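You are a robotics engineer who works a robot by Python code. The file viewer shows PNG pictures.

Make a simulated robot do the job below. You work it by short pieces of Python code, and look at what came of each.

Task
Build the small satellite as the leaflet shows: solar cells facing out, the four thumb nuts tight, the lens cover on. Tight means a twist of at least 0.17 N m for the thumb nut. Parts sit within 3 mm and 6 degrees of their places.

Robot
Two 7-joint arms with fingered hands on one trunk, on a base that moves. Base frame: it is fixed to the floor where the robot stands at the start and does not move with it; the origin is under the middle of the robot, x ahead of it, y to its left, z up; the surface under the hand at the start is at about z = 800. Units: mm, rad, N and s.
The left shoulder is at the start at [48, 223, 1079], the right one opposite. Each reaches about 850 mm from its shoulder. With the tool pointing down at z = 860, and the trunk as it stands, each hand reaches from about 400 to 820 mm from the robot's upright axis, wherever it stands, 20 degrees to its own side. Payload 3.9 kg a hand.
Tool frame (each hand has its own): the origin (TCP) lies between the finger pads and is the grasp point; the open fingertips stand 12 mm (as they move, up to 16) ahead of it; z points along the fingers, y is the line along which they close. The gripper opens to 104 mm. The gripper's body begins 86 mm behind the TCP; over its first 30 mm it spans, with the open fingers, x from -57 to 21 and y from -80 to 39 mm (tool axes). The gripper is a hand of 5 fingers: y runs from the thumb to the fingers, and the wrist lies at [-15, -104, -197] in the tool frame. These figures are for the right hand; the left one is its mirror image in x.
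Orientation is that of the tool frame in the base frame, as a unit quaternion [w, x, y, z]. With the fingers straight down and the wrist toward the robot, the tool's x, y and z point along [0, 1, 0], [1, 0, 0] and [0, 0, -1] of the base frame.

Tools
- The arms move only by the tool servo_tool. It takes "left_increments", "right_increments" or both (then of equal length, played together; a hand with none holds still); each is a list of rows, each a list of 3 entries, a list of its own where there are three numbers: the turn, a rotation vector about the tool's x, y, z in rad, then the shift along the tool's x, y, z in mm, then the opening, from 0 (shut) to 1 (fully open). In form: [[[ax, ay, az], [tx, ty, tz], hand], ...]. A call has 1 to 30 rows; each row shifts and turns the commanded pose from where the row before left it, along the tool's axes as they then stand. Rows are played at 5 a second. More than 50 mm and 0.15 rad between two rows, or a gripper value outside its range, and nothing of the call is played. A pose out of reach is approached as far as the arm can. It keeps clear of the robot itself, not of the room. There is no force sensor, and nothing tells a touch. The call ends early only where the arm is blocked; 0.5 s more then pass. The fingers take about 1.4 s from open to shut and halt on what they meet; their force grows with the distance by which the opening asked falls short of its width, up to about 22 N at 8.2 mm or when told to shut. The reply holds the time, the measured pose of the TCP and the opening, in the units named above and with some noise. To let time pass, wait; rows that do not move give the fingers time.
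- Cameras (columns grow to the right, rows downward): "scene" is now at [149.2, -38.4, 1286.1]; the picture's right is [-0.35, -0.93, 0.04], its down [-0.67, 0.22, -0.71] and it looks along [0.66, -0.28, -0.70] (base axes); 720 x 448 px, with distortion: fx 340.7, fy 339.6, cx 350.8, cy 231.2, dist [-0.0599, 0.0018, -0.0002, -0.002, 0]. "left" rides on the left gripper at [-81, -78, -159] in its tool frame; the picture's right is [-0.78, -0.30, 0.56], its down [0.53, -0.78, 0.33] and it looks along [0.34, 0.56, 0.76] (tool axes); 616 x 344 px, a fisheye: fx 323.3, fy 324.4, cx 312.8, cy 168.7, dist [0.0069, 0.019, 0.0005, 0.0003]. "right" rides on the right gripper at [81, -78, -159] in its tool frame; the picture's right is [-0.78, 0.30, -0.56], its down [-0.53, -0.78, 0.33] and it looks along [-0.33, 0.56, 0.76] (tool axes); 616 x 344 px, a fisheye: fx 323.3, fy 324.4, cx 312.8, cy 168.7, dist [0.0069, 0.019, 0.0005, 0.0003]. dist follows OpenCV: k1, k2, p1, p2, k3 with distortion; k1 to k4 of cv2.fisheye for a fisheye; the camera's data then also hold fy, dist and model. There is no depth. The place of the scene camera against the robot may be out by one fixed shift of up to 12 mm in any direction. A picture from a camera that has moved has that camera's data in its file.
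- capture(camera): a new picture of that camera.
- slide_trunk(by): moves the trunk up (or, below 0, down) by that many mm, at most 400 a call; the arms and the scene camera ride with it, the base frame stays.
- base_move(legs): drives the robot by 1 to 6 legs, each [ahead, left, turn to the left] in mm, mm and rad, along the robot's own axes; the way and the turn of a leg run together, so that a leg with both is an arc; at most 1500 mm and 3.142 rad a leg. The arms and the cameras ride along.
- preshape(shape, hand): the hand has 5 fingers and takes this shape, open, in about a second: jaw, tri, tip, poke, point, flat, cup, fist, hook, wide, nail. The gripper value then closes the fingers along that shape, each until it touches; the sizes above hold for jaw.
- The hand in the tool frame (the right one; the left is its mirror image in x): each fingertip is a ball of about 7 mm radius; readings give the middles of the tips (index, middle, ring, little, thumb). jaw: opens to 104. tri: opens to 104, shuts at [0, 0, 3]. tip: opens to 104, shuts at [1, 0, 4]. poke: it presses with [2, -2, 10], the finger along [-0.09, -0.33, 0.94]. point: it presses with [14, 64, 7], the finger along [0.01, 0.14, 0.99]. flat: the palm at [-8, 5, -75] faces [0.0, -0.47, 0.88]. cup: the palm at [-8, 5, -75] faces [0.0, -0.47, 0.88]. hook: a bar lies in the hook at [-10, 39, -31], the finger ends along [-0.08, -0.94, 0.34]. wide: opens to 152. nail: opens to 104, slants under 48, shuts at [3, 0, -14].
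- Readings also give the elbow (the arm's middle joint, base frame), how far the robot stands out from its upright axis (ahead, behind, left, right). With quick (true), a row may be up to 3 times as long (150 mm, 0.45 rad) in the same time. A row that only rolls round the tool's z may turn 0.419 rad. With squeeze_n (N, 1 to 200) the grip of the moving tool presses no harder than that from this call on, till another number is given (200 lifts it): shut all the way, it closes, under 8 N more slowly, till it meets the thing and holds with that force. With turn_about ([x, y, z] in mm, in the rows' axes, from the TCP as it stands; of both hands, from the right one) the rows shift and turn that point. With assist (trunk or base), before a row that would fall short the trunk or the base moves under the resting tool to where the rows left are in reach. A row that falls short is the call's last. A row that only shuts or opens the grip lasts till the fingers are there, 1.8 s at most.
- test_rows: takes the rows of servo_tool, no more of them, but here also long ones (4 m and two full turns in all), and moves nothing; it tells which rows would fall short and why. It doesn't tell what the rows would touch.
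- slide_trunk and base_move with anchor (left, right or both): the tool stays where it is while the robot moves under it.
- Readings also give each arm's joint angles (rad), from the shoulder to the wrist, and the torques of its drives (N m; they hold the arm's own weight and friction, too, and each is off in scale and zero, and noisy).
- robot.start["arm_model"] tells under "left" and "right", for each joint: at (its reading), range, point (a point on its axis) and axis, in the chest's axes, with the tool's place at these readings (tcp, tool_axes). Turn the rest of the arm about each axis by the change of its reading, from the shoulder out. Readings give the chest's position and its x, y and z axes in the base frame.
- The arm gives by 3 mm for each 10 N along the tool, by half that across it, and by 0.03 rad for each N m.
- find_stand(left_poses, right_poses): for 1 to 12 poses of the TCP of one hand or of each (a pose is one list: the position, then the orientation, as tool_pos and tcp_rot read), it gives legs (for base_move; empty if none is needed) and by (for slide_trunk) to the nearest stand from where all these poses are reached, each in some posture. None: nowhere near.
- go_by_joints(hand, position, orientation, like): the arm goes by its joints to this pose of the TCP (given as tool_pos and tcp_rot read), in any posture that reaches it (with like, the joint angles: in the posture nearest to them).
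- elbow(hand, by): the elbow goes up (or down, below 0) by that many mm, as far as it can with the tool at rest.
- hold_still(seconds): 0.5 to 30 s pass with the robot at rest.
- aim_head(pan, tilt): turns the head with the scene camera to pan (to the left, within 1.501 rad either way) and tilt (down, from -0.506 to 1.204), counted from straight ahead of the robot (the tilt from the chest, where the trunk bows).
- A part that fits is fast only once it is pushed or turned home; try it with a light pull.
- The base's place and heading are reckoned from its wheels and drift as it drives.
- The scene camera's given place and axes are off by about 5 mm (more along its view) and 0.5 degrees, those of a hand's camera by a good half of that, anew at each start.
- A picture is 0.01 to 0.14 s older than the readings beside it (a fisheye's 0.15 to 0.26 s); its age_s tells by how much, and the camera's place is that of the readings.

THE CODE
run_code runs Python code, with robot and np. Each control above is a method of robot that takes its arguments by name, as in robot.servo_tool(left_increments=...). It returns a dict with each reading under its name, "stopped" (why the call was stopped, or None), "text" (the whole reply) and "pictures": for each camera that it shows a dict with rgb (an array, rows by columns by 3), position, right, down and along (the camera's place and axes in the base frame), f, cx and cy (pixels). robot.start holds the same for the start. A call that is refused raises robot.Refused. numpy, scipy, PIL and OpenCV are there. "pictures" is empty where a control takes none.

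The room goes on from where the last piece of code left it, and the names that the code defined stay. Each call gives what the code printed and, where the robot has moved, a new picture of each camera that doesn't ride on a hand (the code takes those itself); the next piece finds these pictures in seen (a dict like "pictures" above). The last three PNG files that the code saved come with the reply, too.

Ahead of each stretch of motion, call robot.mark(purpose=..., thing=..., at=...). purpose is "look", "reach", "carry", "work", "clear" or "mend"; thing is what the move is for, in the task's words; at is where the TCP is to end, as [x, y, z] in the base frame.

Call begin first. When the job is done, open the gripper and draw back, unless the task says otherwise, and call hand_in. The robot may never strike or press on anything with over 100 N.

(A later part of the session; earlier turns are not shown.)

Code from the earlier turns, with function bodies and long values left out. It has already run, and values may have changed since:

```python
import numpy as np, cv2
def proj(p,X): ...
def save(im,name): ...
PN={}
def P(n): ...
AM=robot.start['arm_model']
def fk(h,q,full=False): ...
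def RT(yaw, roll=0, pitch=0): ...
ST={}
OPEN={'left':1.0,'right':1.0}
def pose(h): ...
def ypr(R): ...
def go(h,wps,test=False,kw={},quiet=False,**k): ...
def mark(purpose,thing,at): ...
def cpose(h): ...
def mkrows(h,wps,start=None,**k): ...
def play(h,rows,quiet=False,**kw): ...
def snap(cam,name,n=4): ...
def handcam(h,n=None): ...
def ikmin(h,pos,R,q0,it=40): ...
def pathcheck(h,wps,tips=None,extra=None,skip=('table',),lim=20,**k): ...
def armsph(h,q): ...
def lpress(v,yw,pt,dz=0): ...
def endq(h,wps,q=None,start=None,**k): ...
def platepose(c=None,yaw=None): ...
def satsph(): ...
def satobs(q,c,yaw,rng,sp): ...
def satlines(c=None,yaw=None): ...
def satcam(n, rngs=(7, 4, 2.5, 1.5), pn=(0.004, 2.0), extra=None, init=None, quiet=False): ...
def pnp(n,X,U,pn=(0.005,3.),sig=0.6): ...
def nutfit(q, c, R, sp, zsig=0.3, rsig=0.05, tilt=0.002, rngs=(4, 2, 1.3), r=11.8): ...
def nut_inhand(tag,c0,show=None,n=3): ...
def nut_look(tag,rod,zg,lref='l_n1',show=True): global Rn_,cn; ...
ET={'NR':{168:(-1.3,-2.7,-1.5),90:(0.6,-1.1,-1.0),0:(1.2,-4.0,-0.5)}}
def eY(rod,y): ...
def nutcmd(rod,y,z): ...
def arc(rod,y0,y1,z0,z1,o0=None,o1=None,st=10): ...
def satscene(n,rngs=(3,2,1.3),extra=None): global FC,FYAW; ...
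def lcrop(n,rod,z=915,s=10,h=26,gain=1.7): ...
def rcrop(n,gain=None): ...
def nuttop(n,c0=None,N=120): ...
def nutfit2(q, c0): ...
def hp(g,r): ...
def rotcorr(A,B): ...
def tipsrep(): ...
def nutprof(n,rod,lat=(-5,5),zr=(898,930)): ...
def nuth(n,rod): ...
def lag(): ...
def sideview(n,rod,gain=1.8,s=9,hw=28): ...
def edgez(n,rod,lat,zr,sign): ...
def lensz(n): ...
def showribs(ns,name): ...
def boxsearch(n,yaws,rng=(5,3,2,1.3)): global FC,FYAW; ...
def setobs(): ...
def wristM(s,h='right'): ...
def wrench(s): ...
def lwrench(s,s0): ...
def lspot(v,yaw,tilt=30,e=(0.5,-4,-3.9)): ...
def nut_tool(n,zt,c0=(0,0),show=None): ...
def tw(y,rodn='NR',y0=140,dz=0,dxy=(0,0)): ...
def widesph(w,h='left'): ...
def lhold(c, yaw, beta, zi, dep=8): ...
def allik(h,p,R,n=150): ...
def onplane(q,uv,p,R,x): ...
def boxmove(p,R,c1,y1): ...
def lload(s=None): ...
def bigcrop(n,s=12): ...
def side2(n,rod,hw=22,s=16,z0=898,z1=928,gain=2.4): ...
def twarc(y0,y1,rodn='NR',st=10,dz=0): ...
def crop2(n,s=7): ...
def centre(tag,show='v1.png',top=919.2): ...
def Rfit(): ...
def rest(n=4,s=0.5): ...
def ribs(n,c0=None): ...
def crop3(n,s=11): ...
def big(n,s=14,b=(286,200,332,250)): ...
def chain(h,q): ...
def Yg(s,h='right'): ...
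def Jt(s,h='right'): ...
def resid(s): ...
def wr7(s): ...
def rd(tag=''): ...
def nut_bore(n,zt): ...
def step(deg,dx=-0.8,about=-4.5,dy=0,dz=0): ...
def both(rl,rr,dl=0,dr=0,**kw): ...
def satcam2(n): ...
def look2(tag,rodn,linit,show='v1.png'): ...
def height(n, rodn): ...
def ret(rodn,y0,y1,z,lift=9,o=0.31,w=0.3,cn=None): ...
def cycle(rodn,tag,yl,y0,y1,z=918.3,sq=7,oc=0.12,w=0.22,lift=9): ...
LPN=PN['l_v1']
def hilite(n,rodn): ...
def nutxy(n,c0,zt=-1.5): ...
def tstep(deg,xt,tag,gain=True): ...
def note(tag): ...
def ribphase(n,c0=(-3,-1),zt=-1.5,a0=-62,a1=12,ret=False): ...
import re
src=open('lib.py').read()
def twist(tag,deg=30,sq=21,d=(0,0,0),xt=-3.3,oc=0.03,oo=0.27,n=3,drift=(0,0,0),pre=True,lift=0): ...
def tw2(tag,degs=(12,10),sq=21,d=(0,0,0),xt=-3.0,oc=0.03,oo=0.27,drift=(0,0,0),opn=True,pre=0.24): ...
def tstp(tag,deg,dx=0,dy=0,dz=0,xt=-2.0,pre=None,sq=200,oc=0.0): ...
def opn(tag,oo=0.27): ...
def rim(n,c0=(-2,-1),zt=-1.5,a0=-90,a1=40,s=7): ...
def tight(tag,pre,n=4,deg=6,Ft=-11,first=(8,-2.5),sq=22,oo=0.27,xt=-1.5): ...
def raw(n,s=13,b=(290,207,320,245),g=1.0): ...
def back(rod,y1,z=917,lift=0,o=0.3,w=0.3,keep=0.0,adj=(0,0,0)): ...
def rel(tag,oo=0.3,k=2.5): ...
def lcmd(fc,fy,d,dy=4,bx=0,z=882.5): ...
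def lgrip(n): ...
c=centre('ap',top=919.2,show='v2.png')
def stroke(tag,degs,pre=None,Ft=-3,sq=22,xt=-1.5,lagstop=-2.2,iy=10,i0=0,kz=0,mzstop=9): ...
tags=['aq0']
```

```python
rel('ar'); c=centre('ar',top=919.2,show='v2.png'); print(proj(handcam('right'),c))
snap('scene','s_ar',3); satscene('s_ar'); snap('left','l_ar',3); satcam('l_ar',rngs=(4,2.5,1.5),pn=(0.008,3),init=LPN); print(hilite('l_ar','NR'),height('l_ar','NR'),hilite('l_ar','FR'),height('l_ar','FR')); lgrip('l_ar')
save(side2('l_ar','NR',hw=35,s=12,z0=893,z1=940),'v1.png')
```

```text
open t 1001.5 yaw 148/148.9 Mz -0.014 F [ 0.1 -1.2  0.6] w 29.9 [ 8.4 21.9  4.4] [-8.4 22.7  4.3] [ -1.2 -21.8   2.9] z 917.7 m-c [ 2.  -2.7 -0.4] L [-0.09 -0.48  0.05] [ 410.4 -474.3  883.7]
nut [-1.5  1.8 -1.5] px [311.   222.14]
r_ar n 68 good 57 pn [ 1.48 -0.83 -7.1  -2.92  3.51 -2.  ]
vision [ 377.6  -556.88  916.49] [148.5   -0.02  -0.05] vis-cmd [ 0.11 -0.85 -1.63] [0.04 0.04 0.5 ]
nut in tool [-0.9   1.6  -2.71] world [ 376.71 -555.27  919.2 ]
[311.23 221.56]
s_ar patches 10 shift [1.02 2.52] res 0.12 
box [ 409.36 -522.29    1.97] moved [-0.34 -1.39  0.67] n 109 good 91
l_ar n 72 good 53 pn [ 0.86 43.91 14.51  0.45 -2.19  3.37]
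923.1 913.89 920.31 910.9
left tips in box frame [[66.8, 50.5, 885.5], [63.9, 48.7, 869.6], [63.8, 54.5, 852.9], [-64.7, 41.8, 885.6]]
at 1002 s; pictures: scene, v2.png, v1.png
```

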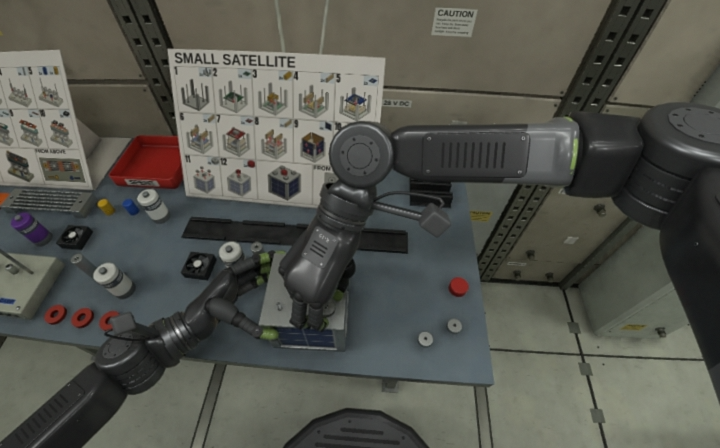

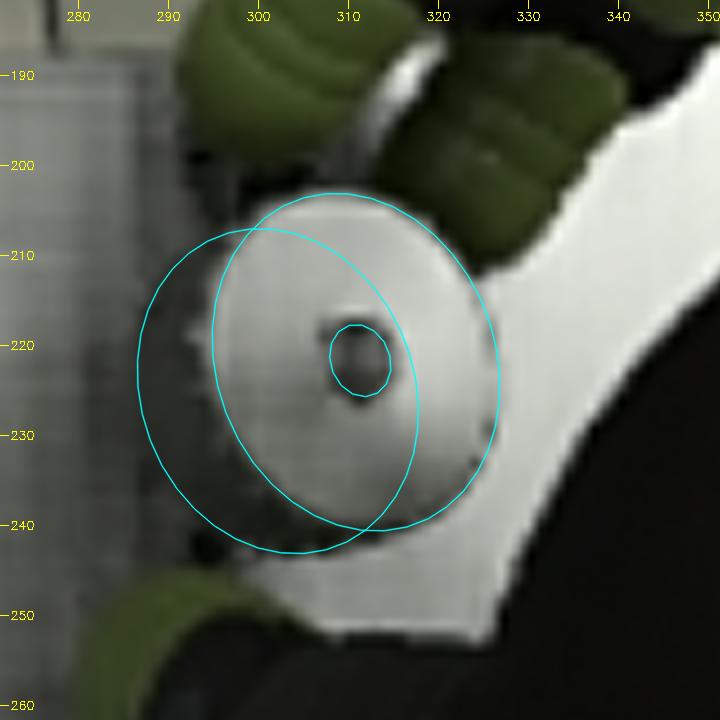

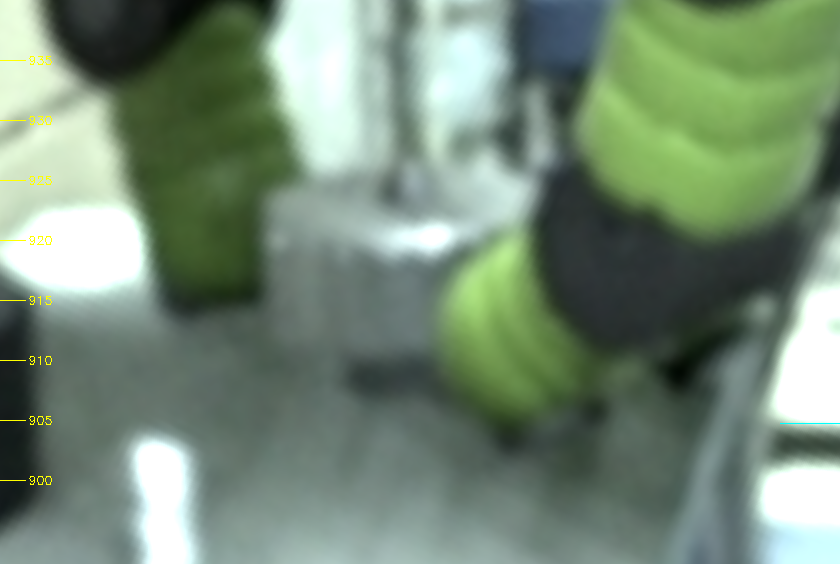

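```python
def stroke(tag,degs,pre=None,Ft=-3,sq=22,xt=-1.5,lagstop=-2.2,iy=10,i0=0,kz=0,mzstop=9,oc=0.08,rmin=14.8):
    tags=[]; F=np.array([Ft+2.5,0,0.]) if pre is not None else wr7(ST)[:3]; hi=0
    for i,deg in enumerate(degs):
        mz,F,r=tstp(tag+str(i+i0),deg,dx=float(np.clip((Ft-F[0])/2.0,-2.5,1.2)),dy=float(np.clip(-F[1]/4,-1,1)),dz=float(np.clip(-F[2]*kz,-0.7,0.7)),pre=pre if i==0 else None,sq=sq,oc=oc,xt=xt); tags.append(tag+str(i+i0))
        f=np.array(ST['right_fingertips']); hi=hi+1 if mz>mzstop else 0
        if r[1]<rmin or ST['stopped'] or f[4,0]<lagstop or f[0,1]<iy or ST['right_grip_width']<12 or hi>=2: print('halt',r); break
    return tags
mark('work','thumb nut (near right)',nutcmd('NR',105,918))
play('right',[[[0,0,0],[-1.5,2.5,-2.3],0.27]],quiet=True); snap('right','r_as',3); rd('ready'); print(nutxy('r_as',(-1,0)))
tags=stroke('as',(9,9,9,9),pre=(0,0,0),Ft=-7,iy=9,lagstop=-5,xt=-0.7)
save(np.hstack([raw('r_'+t,s=11,b=(285,205,320,245)) for t in ['as']+tags]),'v1.png'); snap('scene','s_as',3); satscene('s_as')
```

```text
ready t 1002.1 yaw 148/148.9 Mz 0.019 F [-0.2 -0.1 -0.3] w 28.7 [ 9.3 20.7  4. ] [-8.7 21.   4. ] [ -0.8 -22.7   3.1] z 919.7 m-c [ 1.8 -2.6 -0.7] L [-0.12 -0.3   0.05] [ 410.4 -474.3  883.7]
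[-0.8   1.15 -1.5 ]
as0 t 1004.0 yaw 139/139.9 Mz 0.135 F [-4.4  1.9 -1.4] w 13.2 [ 8.9 12.9  4.5] [-7.3 14.2  3.4] [ -2.8 -16.1   3.3] z 919.3 m-c [ 0.4 -4.7 -1.2] L [ 0.08 -0.89  0.07] [ 410.5 -474.2  883.5]
as1 t 1004.9 yaw 130/131.2 Mz 0.244 F [-5.9  2.2  1. ] w 13.1 [ 8.5 11.7  3.4] [-9.1 14.   4.1] [ -2.1 -17.2   3. ] z 919.2 m-c [-0.3 -5.  -1.3] L [ 0.   -1.    0.08] [ 410.6 -474.1  883.4]
as2 t 1005.7 yaw 121/122.5 Mz 0.236 F [-4.5  0.6 -0.8] w 13.1 [11.  12.9  4.5] [-9.1 14.   4.1] [ -0.6 -17.2   2.9] z 920.0 m-c [ 0.6 -3.8 -0.5] L [-0.06 -0.89  0.1 ] [ 410.5 -474.1  883.4]
as3 t 1006.6 yaw 112/112.8 Mz 0.149 F [ 1.1  2.1 -0.4] w 14.1 [ 9.8 13.9  3.9] [-8.8 10.6  2.9] [  0.  -16.2   3.2] z 919.9 m-c [ 2.8 -4.7 -0.5] L [-0.04 -0.47  0.08] [ 410.6 -474.2  883.4]
s_as patches 12 shift [0.59 2.9 ] res 0.07 
box [ 409.37 -522.03    1.68] moved [ 0.01  0.26 -0.28] n 111 good 91
at 1007 s; pictures: scene, v1.png
```

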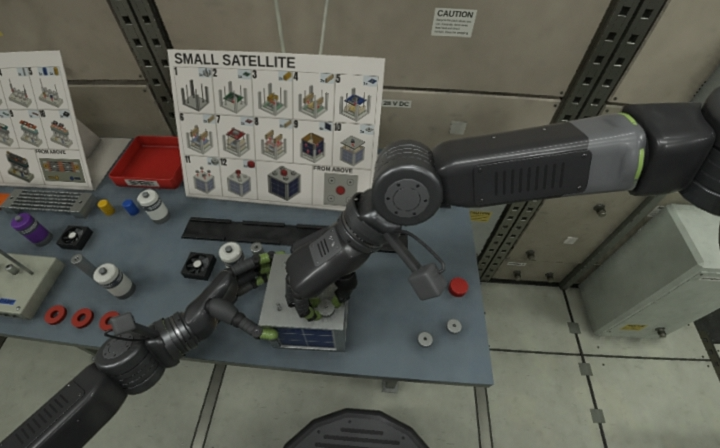

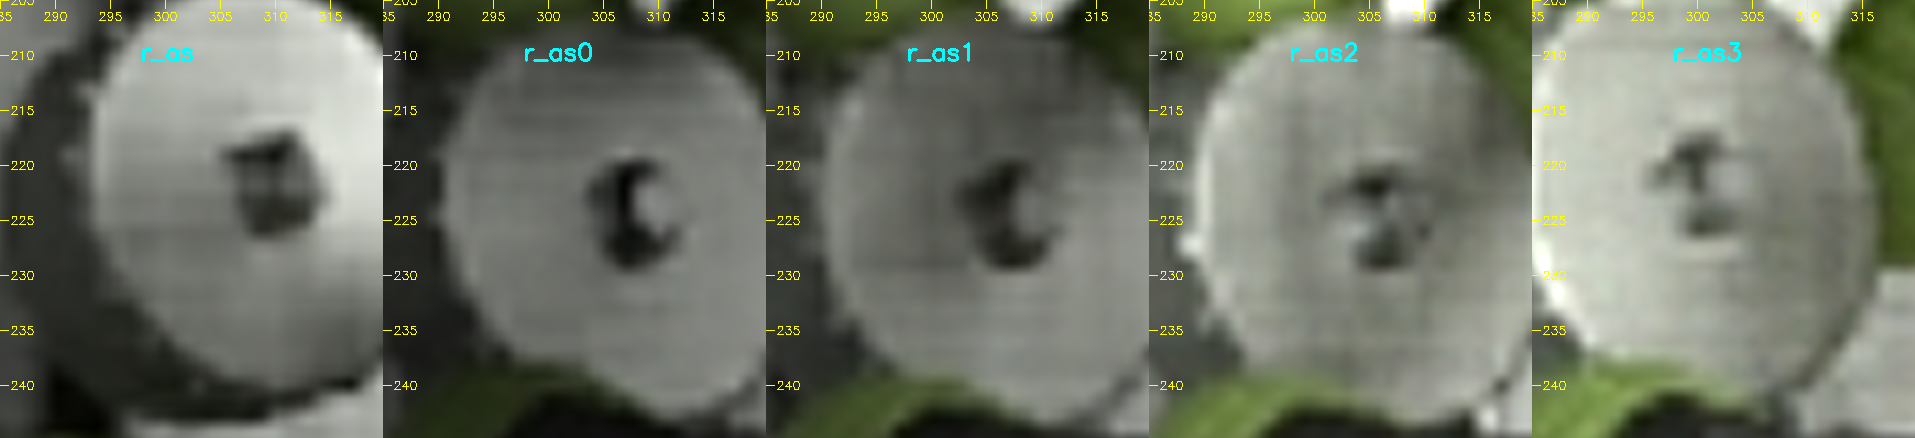

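```python
q=P('s_as')
for nm,g in(('n3',(379.6,-713.8)),('n4',(405.8,-763.5))):
    c,_=nutfit2(q,np.array([g[0],g[1],814.9])); c,_=nutfit2(q,c); print(nm,c)
N3=np.array([379.6,-713.8,814.9])
mark('clear','thumb nut (near right)',cpose('right')[0]+[0,0,25])
play('right',[[[0,0,0],[0,0,0],0.3]],quiet=True); rd('open')
pc,Rc=cpose('right'); hov=N3+[0,0,18]-np.array([2,-2.5,-0.5])-RT(155)@np.array([-0.5,-0.3,0])
wps=[(pc+[0,0,28],RT(114),0.33,10),(np.r_[pc[0]-3,-640,948],RT(135),0.35,30),(hov+[0,8,45],RT(153),0.35,30),(hov,RT(155),0.35,15)]
pathcheck('right',wps,blend=25)
mark('reach','thumb nut',N3)
go('right',wps,blend=25,quiet=True); rd('hover')
snap('right','r_n3a',3); p,R=pose('right'); c=nut_tool('r_n3a',p[2]-814.9,show='v2.png'); print(c,p+R@c)
```

```text
n3 [ 378.7 -713.6  814.9]
n4 [ 404.9 -763.2  814.9]
open t 1008.1 yaw 112/112.8 Mz -0.027 F [-0.3 -0.4 -0.1] w 31.8 [ 9.  22.7  3.9] [-9.  21.8  4.3] [  0.1 -23.7   2.9] z 920.3 m-c [ 1.5 -4.1 -0.1] L [ 0.   -0.54  0.11] [ 410.5 -474.3  883.4]
14 rows; margin 0.53 err 0.0 end elbow [  387. -1012.  1126.] q [ 1.41  0.61 -1.82  1.86  1.98 -1.22 -1.62] {'nutNR': (-4.3, 'thumbtip', [379.0, -551.0, 924.0]), 'rodNR': (5.4, 'thumbtip', [379.0, -551.0, 924.0]), 'sat': (7.5, 'middletip', [379.0, -551.0, 924.0]), 'lens': (14.7, 'middletip', [379.0, -551.0, 924.0]), 'rodNL': (16.2, 'middle', [379.0, -551.0, 924.0]), 'n3': (10.5, 'thumbtip', [377.0, -712.0, 833.0])}
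hover t 1011.4 yaw 155/155.8 Mz -0.027 F [-0.4 -0.  -0.6] w 35.8 [ 9.3 24.4  4.2] [-7.5 24.4  3.8] [  0.7 -26.4   2.9] z 833.1 m-c [ 5.4 -3.3 -0.3] L [ 0.04 -0.6   0.04] [ 410.4 -474.6  883.6]
[ 1.2 -1.2 18.2] [ 383.18 -716.57  814.91]
at 1011 s; pictures: scene, v2.png
```

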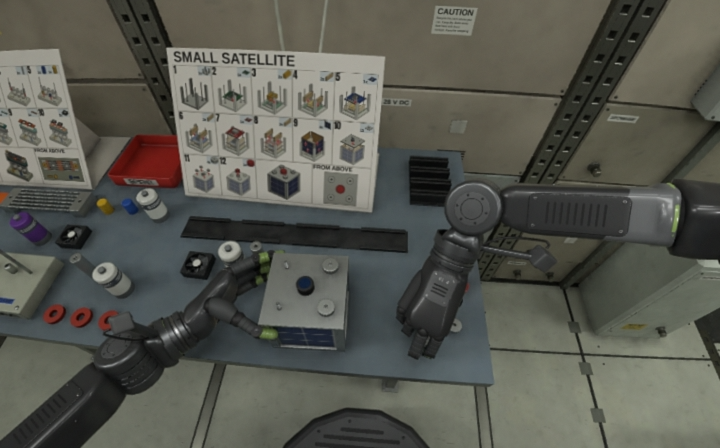

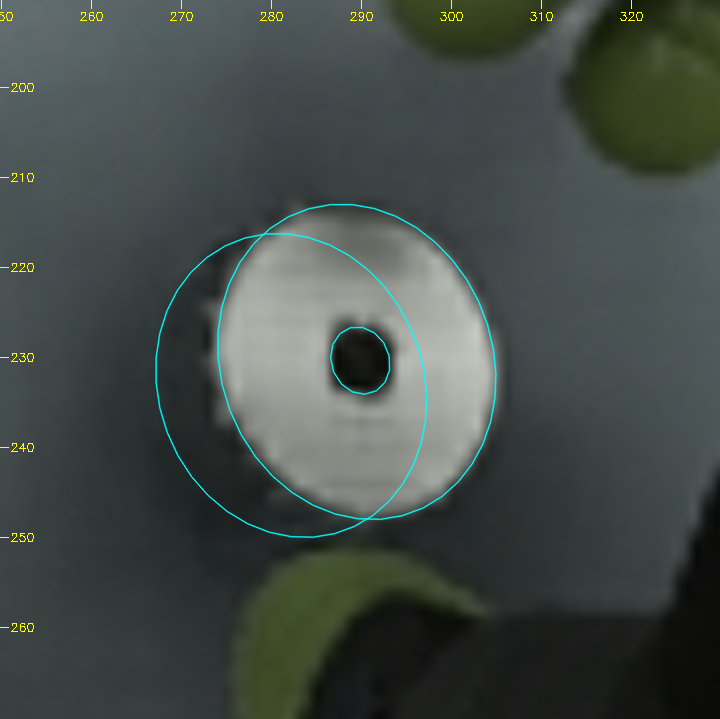

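```python
play('right',[[[0,0,0],[0.4,0,6.5],0.34],[[0,0,0],[0.4,0,8],0.33],[[0,0,0],[0,0,4],0.32]],quiet=True); rd('down')
play('right',[[[0,0,0],[0,0,0],0.05]],quiet=True,squeeze_n=5); rd('grip'); print(Rfit())
snap('right','r_n3b',2); print(nutxy('r_n3b',(0,-1)))
save(crop2('r_n3b'),'v1.png')
ET['FL']={k:np.array(v) for k,v in {180:(0.0,-3.3,-1.0),140:(0.3,-2.5,-1.8),90:(1.3,-2,-2.6),10:(2.0,-3.6,-2.0),-20:(2.0,-4.2,-2.0)}.items()}; ET['NL']=dict(ET['FL'])
setobs()
for rod in('FL','NL'):
    for y0,y1 in((185,-30),):
        st=(nutcmd(rod,y0,918),RT(y0)); 
        q=np.array(ST['right_joint angles']); rg=np.array(AM['right']['range']); out=[]
        p,R=cpose('right')
        for s in np.linspace(0,1,8): q,e,el=ikmin('right',p+(st[0]-p)*s,RT(155+(y0-155)*s),q,it=25)
        for y in range(y0,y1-1,-15):
            q,e,el=ikmin('right',nutcmd(rod,y,918),RT(y),q,it=25); m=np.minimum(q-rg[:,0],rg[:,1]-q); out.append((y,round(m.min(),2),int(m.argmin())+1,round(e,1)))
        print(rod,out)
```

```text
down t 1012.3 yaw 155/155.8 Mz -0.003 F [-0.1 -0.6 -1. ] w 33.6 [ 8.5 23.5  4.2] [-8.9 24.1  4. ] [ -0.1 -23.6   3.1] z 815.5 m-c [ 2.8 -3.2  0.6] L [ 0.03 -0.61  0.08] [ 410.4 -474.6  883.7]
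grip t 1013.4 yaw 155/155.8 Mz 0.048 F [ 0.5 -0.7 -3.4] w 14.8 [ 8.7 13.   5. ] [-9.  15.8  4.5] [  0.  -17.9   3.2] z 815.9 m-c [ 3.  -3.5  1. ] L [ 0.16 -0.39  0.22] [ 410.4 -474.6  883.7]
(array([-2.5, -0.5]), 17.6)
[-0.5  -1.65 -1.5 ]
Traceback (most recent call last):
  File "code459", line 12, in <module>
    for s in np.linspace(0,1,8): q,e,el=ikmin('right',p+(st[0]-p)*s,RT(155+(y0-155)*s),q,it=25)
                                        ~~~~~^^^^^^^^^^^^^^^^^^^^^^^^^^^^^^^^^^^^^^^^^^^^^^^^^^
  File "code75", line 6, in ikmin
    p,Rt,J=fk(h,q,True); v=Rot.from_matrix(Rc@Rt.T).as_rotvec()
           ~~^^^^^^^^^^
TypeError: 'str' object is not callable
at 1013 s; pictures: scene, v1.png
```

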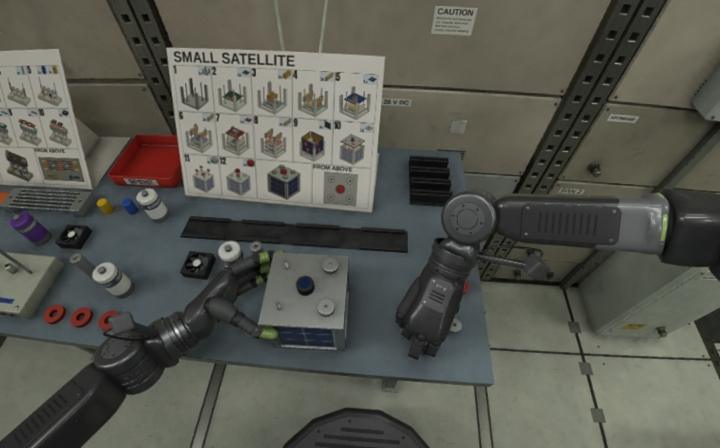

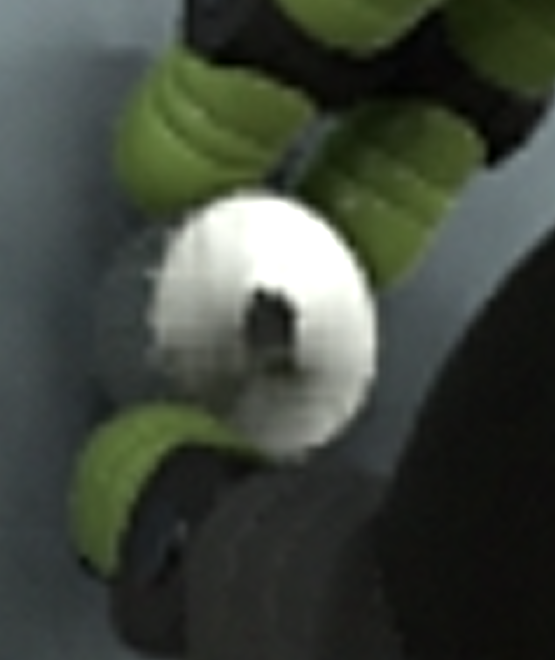

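```python
print(re.findall(r'^def fk\(.*?(?=^def )',src,flags=re.S|re.M)[-1:], re.findall(r'^(?:def rod\(|rod ?=).*$',src,flags=re.M))
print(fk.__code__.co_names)
```

```text
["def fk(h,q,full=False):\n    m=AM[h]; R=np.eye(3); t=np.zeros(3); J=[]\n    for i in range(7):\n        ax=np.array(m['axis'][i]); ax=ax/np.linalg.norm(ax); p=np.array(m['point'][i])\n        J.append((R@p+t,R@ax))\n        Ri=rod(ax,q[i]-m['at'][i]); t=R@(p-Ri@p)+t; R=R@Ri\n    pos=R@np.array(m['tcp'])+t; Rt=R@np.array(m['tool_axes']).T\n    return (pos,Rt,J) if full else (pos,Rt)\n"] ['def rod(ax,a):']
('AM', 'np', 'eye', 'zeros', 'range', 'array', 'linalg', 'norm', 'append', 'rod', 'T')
at 1013 s; pictures: none, as the robot has not moved
```

```python
exec(re.findall(r'^def rod\(.*?(?=^def )',src,flags=re.S|re.M)[-1])
names_=set(re.findall(r'^def (\w+)\(',src,flags=re.M)); print([n_ for n_ in names_ if not callable(globals().get(n_))])
def margins(rodn,y0,y1):
    p1=nutcmd(rodn,y0,918); q=np.array(ST['right_joint angles']); rg=np.array(AM['right']['range']); out=[]; p,R=cpose('right'); yy=ypr(R)[0]
    for s in np.linspace(0,1,8): q,e,el=ikmin('right',p+(p1-p)*s,RT(yy+(y0-yy)*s),q,it=25)
    for y in range(y0,y1-1,-15):
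        q,e,el=ikmin('right',nutcmd(rodn,y,918),RT(y),q,it=25); m=np.minimum(q-rg[:,0],rg[:,1]-q); out.append((y,float(round(m.min(),2)),int(m.argmin())+1,float(round(e,1))))
    print(rodn,out)
margins('FL',200,-40); margins('NL',200,-40)
```

```text
[]
FL [(200, 0.03, 2, 0.0), (185, 0.12, 2, 0.0), (170, 0.22, 2, 0.0), (155, 0.32, 2, 0.0), (140, 0.41, 2, 0.0), (125, 0.49, 2, 0.0), (110, 0.54, 2, 0.0), (95, 0.54, 2, 0.0), (80, 0.49, 2, 0.0), (65, 0.5, 2, 0.0), (50, 0.47, 2, 0.0), (35, 0.41, 2, 0.0), (20, 0.33, 2, 0.0), (5, 0.25, 2, 0.0), (-10, 0.18, 2, 0.0), (-25, 0.11, 2, 0.0), (-40, 0.06, 2, 0.0)]
NL [(200, 0.12, 2, 0.0), (185, 0.2, 2, 0.0), (170, 0.29, 2, 0.0), (155, 0.38, 2, 0.0), (140, 0.45, 2, 0.0), (125, 0.51, 2, 0.0), (110, 0.54, 2, 0.0), (95, 0.52, 2, 0.0), (80, 0.48, 4, 0.0), (65, 0.42, 4, 0.0), (50, 0.4, 4, 0.0), (35, 0.37, 2, 0.0), (20, 0.29, 2, 0.0), (5, 0.21, 2, 0.0), (-10, 0.1, 6, 0.0), (-25, 0.01, 6, 0.0), (-40, 0.01, 2, 0.4)]
at 1013 s; pictures: none, as the robot has not moved
```

```python
ROD='FL'; pc,Rc=cpose('right'); tgt=nutcmd('FL',180,942)
wps=[(pc+[0,0,25],RT(155),0.05,10),(np.r_[pc[0]+10,-660,955],RT(163),0.05,28),(tgt+[0,-6,16],RT(178),0.05,30),(tgt,RT(180),0.05,9)]
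mark('carry','thumb nut',nutcmd('FL',180,921))
go('right',wps,blend=30,quiet=True); rd('hover'); print(Rfit())
out=look2('b0','FL',LPN); lgrip('l_b0')
```

```text
hover t 1017.2 yaw 180/-179.2 Mz -0.009 F [-0.4 -0.1  0.4] w 15.3 [ 9.1 12.2  3.7] [-8.4 14.6  3.9] [  0.  -17.9   3.2] z 942.1 m-c [ 0.7 -2.6 -0.9] L [ 0.08 -0.4   0.14] [ 410.4 -476.6  883.8]
(array([-1.6, -1. ]), 17.0)
s_b0 patches 8 shift [0.8  1.92] res 0.16 
box [ 410.04 -523.51    2.02] moved [ 0.68 -1.48  0.33] n 138 good 113
r_b0 n 134 good 132 pn [ 4.92  1.27  2.09 -1.23 -0.04 -0.79]
vision [ 440.69 -487.76  943.36] [-179.17   -0.      0.12] vis-cmd [-1.37 -3.31  0.36] [ 0.   -0.12  0.83]
l_b0 n 126 good 118 pn [-0.46  0.84  7.16 -0.03 -3.92 -1.69]
nut tool (z=0) [-0.9 -1.7  0. ] nut-rod [-0.46  1.5 ] z 943.3604194659631 per mm up [ 0.5 -0.5]
left tips in box frame [[67.9, 50.0, 886.4], [66.0, 48.3, 869.0], [66.1, 53.1, 854.7], [-64.3, 42.0, 880.9]]
at 1017 s; pictures: scene, v1.png
```

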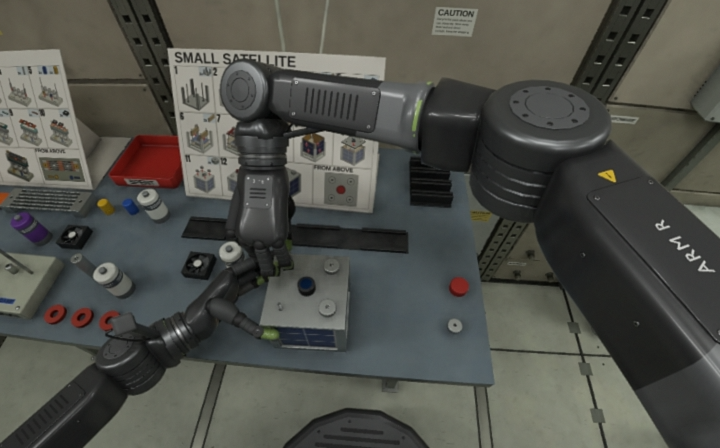

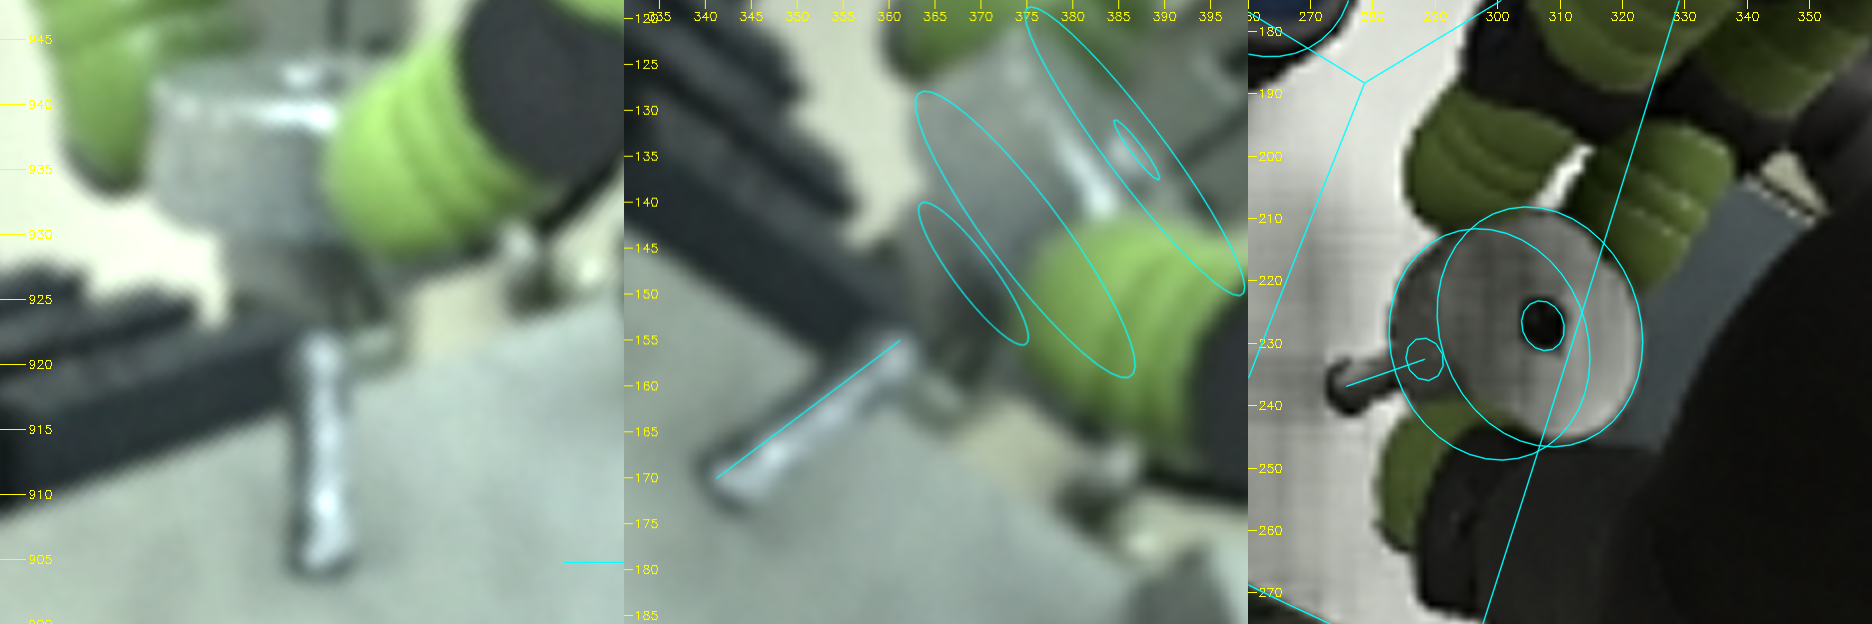

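```python
def wmove(d,o=None,n=1,h='right',**kw):
    R=cpose(h)[1]; play(h,[[[0,0,0],(R.T@np.array(d,float)/n).tolist(),OPEN[h] if o is None else o]]*n,quiet=True,**kw)
wmove((0.5,-2.4,-2.5)); rd('')
out=look2('b1','FL',PN['l_b0'])
```

```text
t 1017.7 yaw 180/-179.2 Mz 0.034 F [-0.3  0.1  0.3] w 15.3 [ 9.1 12.2  3.7] [-8.4 14.6  3.9] [  0.  -17.9   3.2] z 939.1 m-c [ 2.5 -1.8 -1.4] L [ 0.11 -0.42  0.12] [ 410.5 -476.6  883.8]
s_b1 patches 8 shift [0.79 1.97] res 0.15 
box [ 410.03 -523.47    2.  ] moved [-0.01  0.04 -0.02] n 140 good 115
r_b1 n 132 good 126 pn [ 5.03  3.17  3.22 -2.62  3.39  1.04]
vision [ 441.38 -487.55  940.94] [-179.15   -0.07    0.09] vis-cmd [-1.17 -0.7   0.44] [ 0.08 -0.09  0.85]
l_b1 n 125 good 116 pn [ 0.45  1.26  5.49  0.22 -3.59 -1.49]
nut tool (z=0) [-0.9 -1.7  0. ] nut-rod [0.24 1.68] z 940.9416612411236 per mm up [ 0.5 -0.5]
at 1018 s; pictures: scene, v1.png
```

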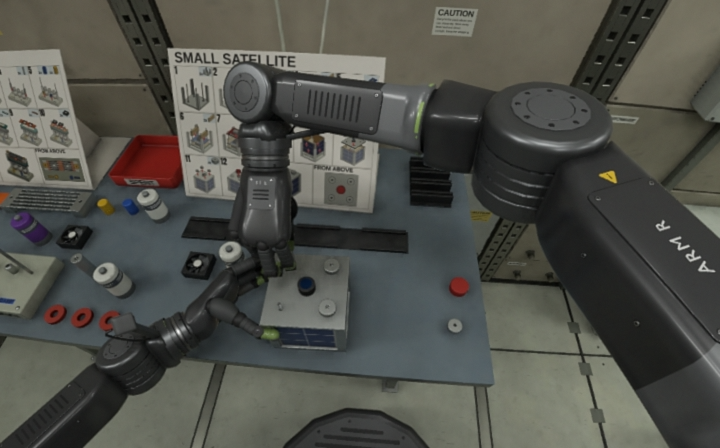

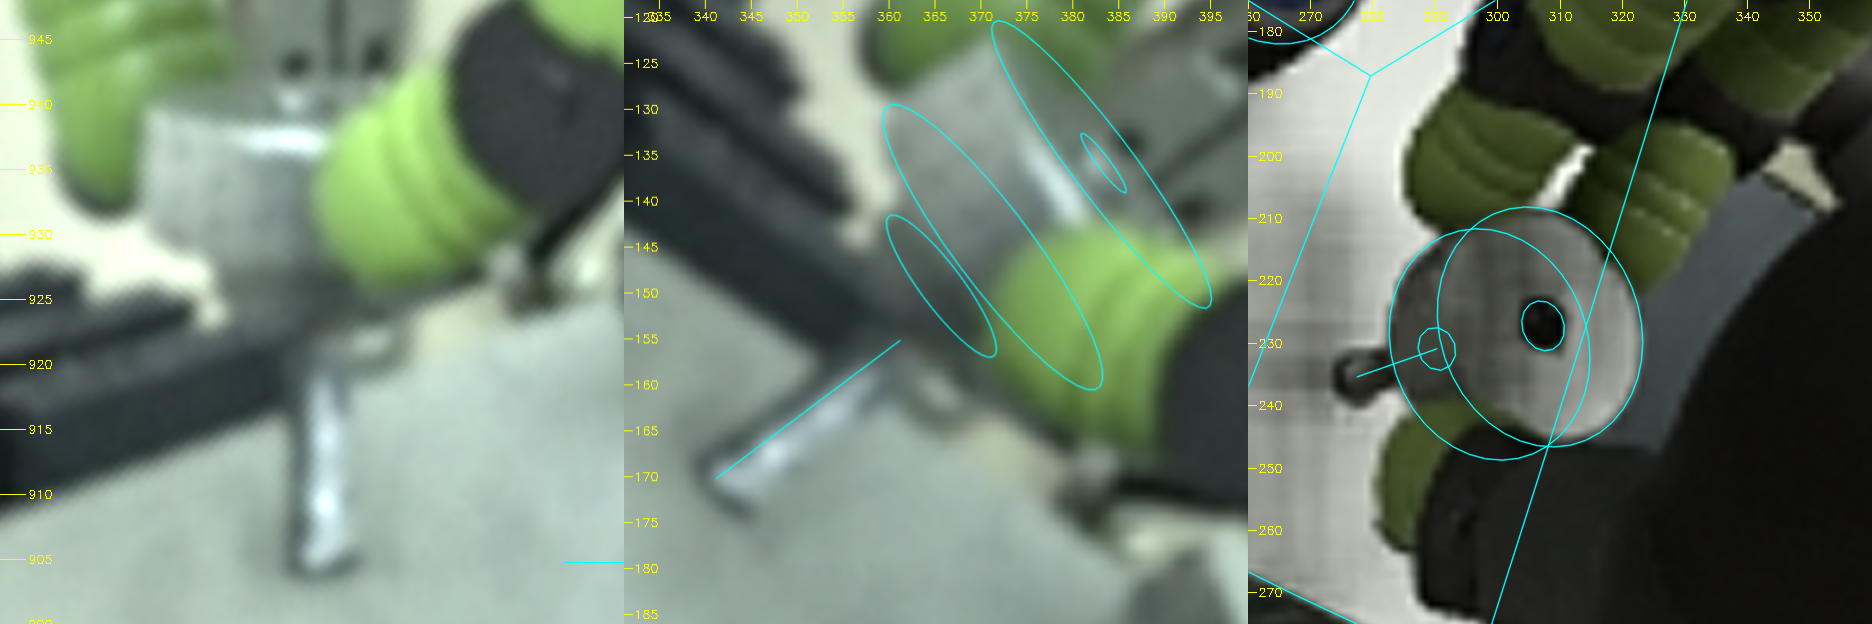

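```python
wmove((-0.6,-2.3,-0.8)); rd('')
out=look2('b2','FL',PN['l_b0'])
```

```text
t 1018.5 yaw 180/-179.2 Mz -0.042 F [ 0.3 -0.7 -1.1] w 15.3 [ 9.1 12.2  3.7] [-8.4 14.6  3.9] [  0.  -17.9   3.2] z 938.4 m-c [ 1.9 -1.3 -1.3] L [ 0.04 -0.36  0.14] [ 410.4 -476.6  883.8]
s_b2 patches 8 shift [0.77 1.93] res 0.15 
box [ 410.07 -523.49    2.03] moved [ 0.04 -0.02  0.04] n 136 good 114
r_b2 n 132 good 127 pn [ 6.39  0.39  2.13 -0.74  0.78 -2.21]
vision [ 441.27 -491.19  937.3 ] [-179.1    -0.07    0.22] vis-cmd [-0.68 -2.04 -2.4 ] [ 0.08 -0.22  0.9 ]
l_b2 n 117 good 109 pn [ 0.32  0.92  5.99  0.32 -3.92 -1.63]
nut tool (z=0) [-0.9 -1.5  0. ] nut-rod [-0.1  -1.96] z 937.2972471327014 per mm up [ 0.5 -0.5]
at 1019 s; pictures: scene, v1.png
```

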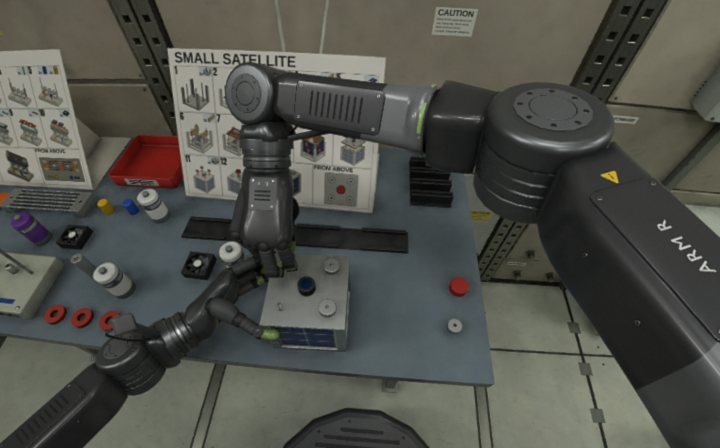

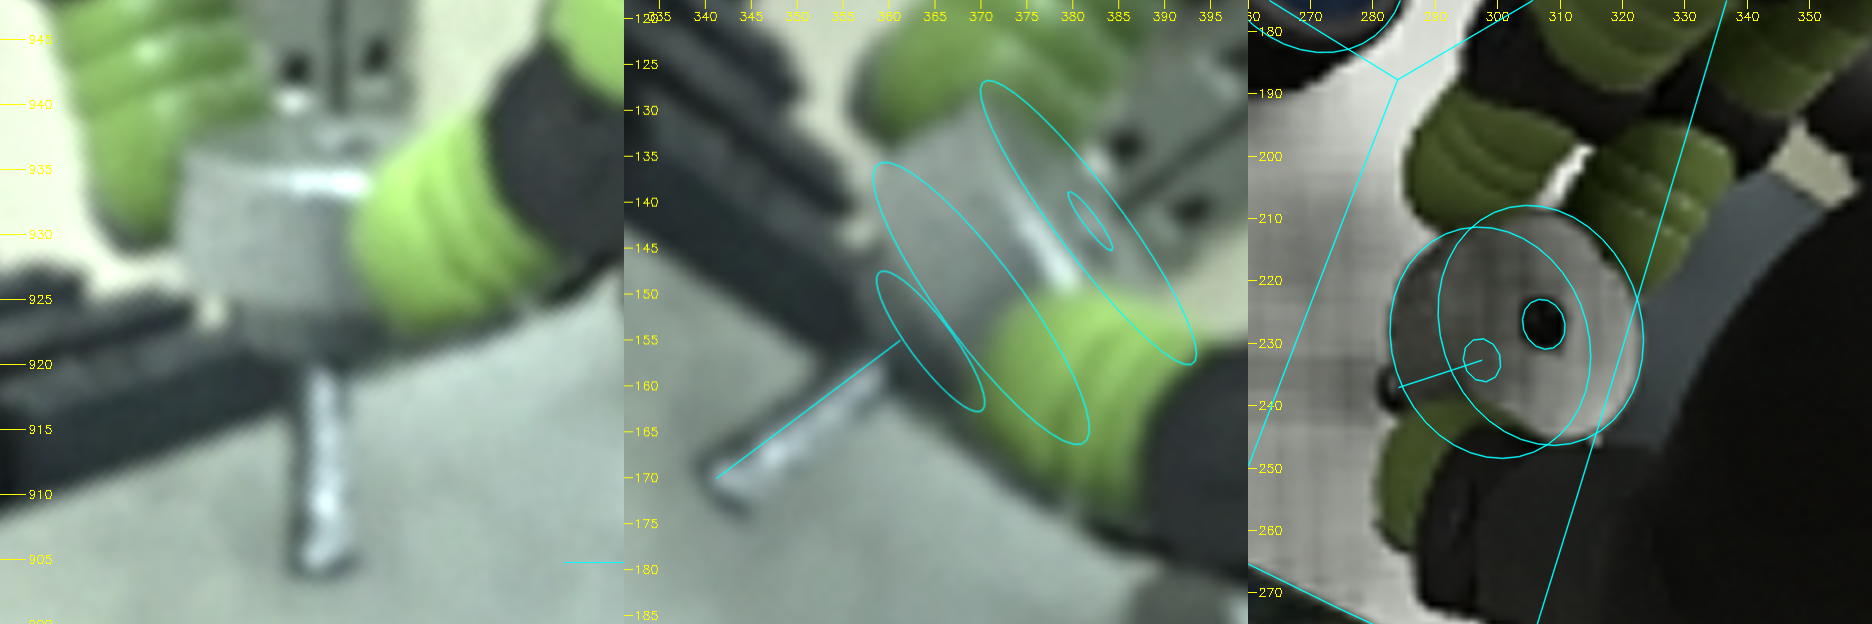

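```python
wmove((0.2,1.9,0.0)); rd('')
out=look2('b3','FL',PN['l_b0'])
```

```text
t 1019.0 yaw 180/-179.4 Mz -0.022 F [0.2 0.4 0.8] w 15.3 [ 9.1 12.2  3.7] [-8.4 14.6  3.9] [  0.  -17.9   3.2] z 938.8 m-c [ 1.  -2.1 -0.9] L [-0.03 -0.16  0.15] [ 410.4 -476.6  883.8]
s_b3 patches 8 shift [0.77 1.97] res 0.14 
box [ 409.95 -523.41    2.06] moved [-0.13  0.08  0.02] n 141 good 116
r_b3 n 135 good 124 pn [ 4.08  3.46  4.23 -0.01 -1.93 -1.64]
vision [ 441.95 -491.27  937.16] [-179.1     0.06    0.09] vis-cmd [-0.21 -4.02 -2.54] [-0.06 -0.09  0.9 ]
l_b3 n 122 good 111 pn [ 0.62  2.27  5.61  0.22 -3.54 -1.35]
nut tool (z=0) [-0.7 -1.5  0. ] nut-rod [ 0.73 -2.33] z 937.1614688427401 per mm up [ 0.5 -0.5]
at 1019 s; pictures: scene, v1.png
```

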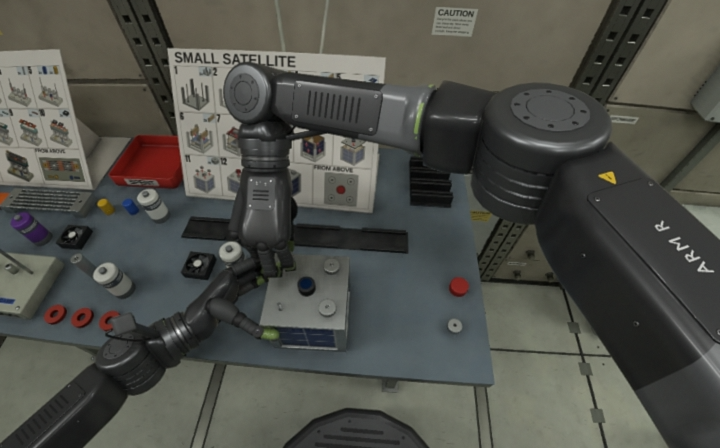

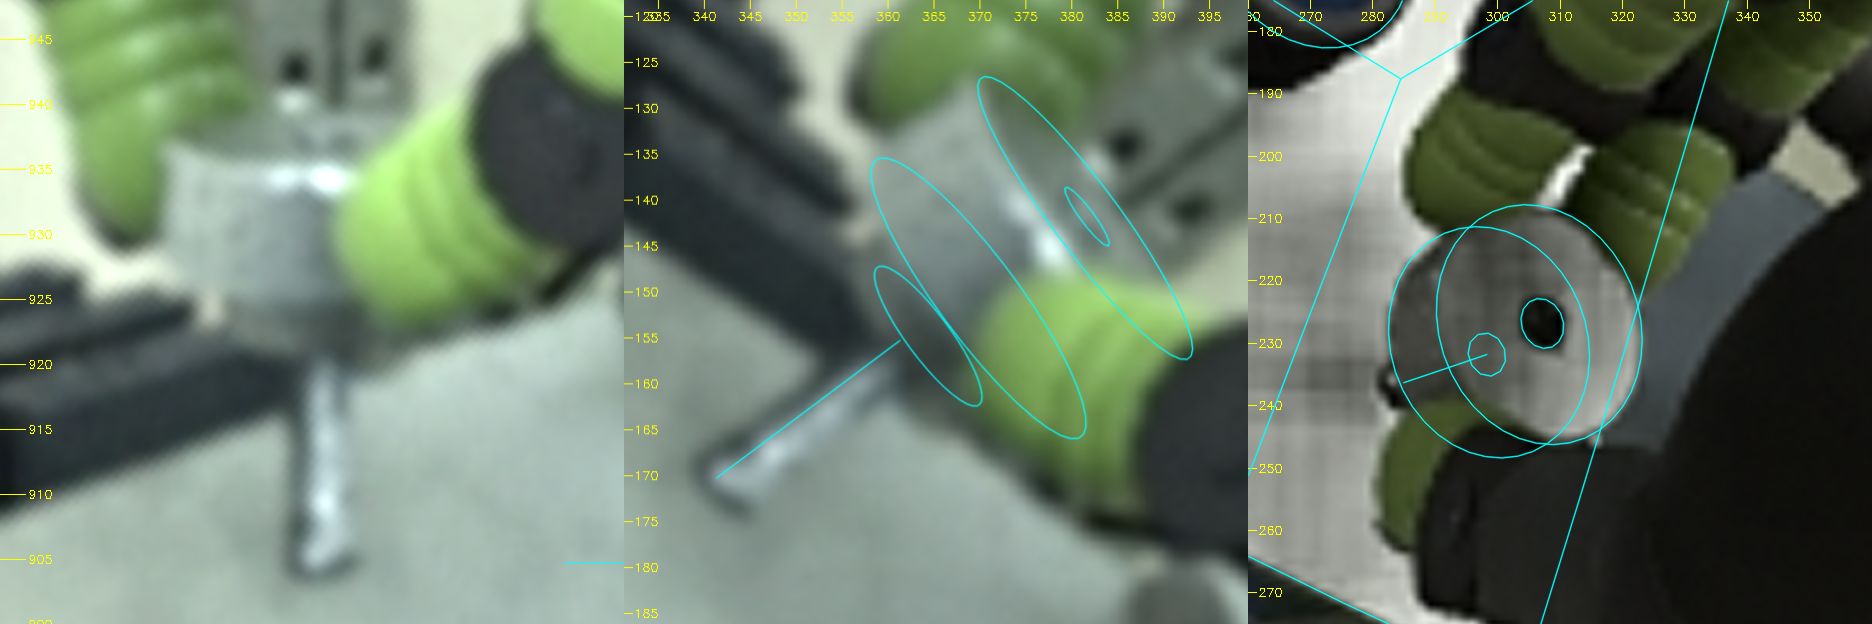

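```python
wmove((-0.4,0.8,-2)); wmove((0,0,-3.5)); rd('5.5')
if wr7(ST)[2]<3:
    wmove((0,0,-8),n=2); rd('13.5')
out=look2('b4','FL',PN['l_b0']); print(Rfit())
```

```text
5.5 t 1020.2 yaw 180/-179.2 Mz -0.010 F [-0.3 -0.2  1.2] w 15.0 [ 9.1 12.2  3.7] [-8.4 14.6  3.9] [  1.5 -16.4   2.5] z 933.8 m-c [ 2.7 -2.3 -0.4] L [ 0.05 -0.4   0.13] [ 410.4 -476.6  883.8]
13.5 t 1021.0 yaw 180/-179.2 Mz 0.029 F [-0.2  0.1 -0.1] w 14.9 [ 8.3 13.4  5.3] [-8.4 14.6  3.9] [  1.5 -16.4   2.5] z 927.0 m-c [ 1.7 -2.2  0.8] L [ 0.04 -0.29  0.14] [ 410.4 -476.7  883.8]
s_b4 patches 6 shift [0.22 1.53] res 0.24 
box [ 410.06 -523.66    2.03] moved [ 0.11 -0.24 -0.03] n 132 good 110
r_b4 n 133 good 123 pn [ 1.96  4.6   4.5  -0.67 -0.35 -2.09]
vision [ 441.17 -489.16  924.29] [-179.09    0.07   -0.05] vis-cmd [-0.58 -2.72 -1.91] [-0.08  0.05  0.91]
l_b4 n 110 good 100 pn [-1.38  0.75  5.91  0.37 -4.47 -2.29]
nut tool (z=0) [-3.8  0.1  0. ] nut-rod [-1.82  3.11] z 924.2915755766569 per mm up [ 0.51 -0.51]
(array([-1.1, -0.1]), 16.5)
at 1021 s; pictures: scene, v1.png
```

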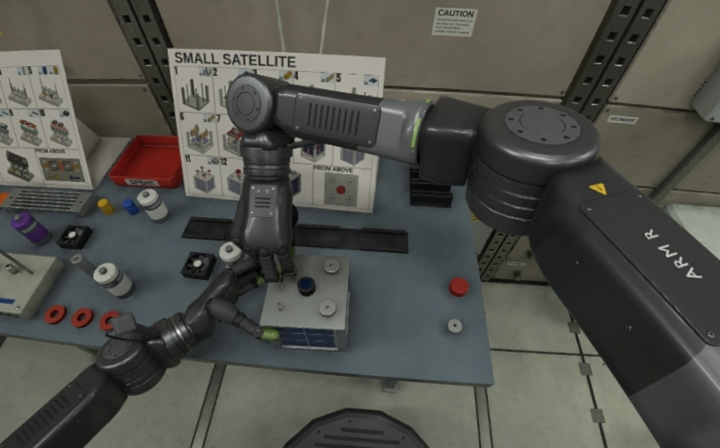

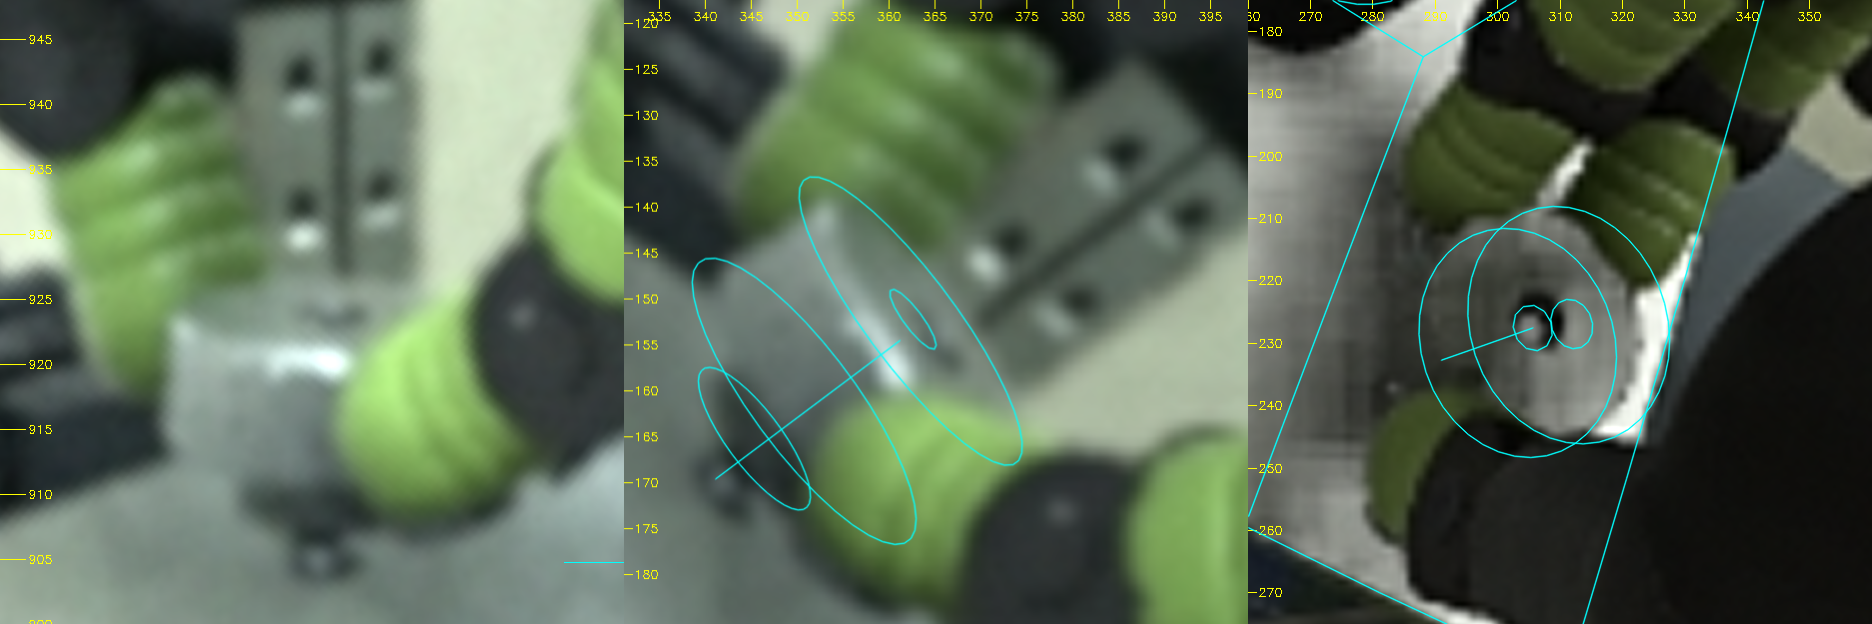

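```python
ET['FL'][180]=np.array([-0.5,-2.9,-1.5]); ET['FL'][200]=np.array([-0.9,-3.1,-1.4])
wmove((0,0,-3.0)); rd('seat'); 
pc,Rc=cpose('right'); z0=pc[2]+eY('FL',180)[2]; off=pc-nutcmd('FL',180,z0); print(z0,off)
mark('work','thumb nut',nutcmd('FL',-20,921))
ys=np.linspace(180,-20,21)[1:]
wps=[(nutcmd('FL',y,z0-0.4*(180-y)/200)+off*np.interp(y,[60,180],[0,1]),RT(y),None) for y in ys]
play('right',mkrows('right',wps,w=0.2,blend=0),quiet=True,quick=True); rd('end'); print(Rfit())
snap('right','r_b5',2); snap('left','l_b5',3); snap('scene','s_b5',3); satscene('s_b5'); satcam('l_b5',rngs=(4,2.5,1.5),pn=(0.008,3),init=PN['l_b0']); LPN=PN['l_b5'].copy(); print(height('l_b5','FL'),hilite('l_b5','FL')); print(nutxy('r_b5',(0,-1)))
save(np.hstack([side2('l_b5','FL',hw=30,s=12,z0=895,z1=950),crop2('r_b5')]),'v1.png')
```

```text
seat t 1021.4 yaw 180/-179.2 Mz -0.072 F [-0.3 -0.1  4.3] w 14.9 [ 8.7 11.4  3.6] [-7.6 14.8  2.6] [  1.5 -16.4   2.5] z 924.2 m-c [ 2.6 -1.7  1. ] L [ 0.08 -0.45  0.12] [ 410.4 -476.6  883.8]
921.6999999999986 [-1.28 -0.17  0.  ]
end t 1025.9 yaw -20/-19.4 Mz 0.065 F [-2.5 -1.3  2.5] w 15.0 [ 9.4 13.7  4.6] [-9.8 16.2  4.1] [  0.6 -16.2   3.1] z 923.1 m-c [ 2.  -2.5 -0.2] L [ 0.12 -0.18  0.09] [ 410.3 -477.   883.8]
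(array([-2. ,  0.8]), 17.2)
s_b5 patches 10 shift [1.15 2.72] res 0.16 
box [ 409.7  -523.94    1.78] moved [-0.36 -0.29 -0.25] n 106 good 83
l_b5 n 103 good 93 pn [ 1.26  1.47  3.41  0.58 -3.44 -1.29]
913.62 922.49
[ 0.5 -1.5 -1.5]
at 1026 s; pictures: scene, v1.png
```

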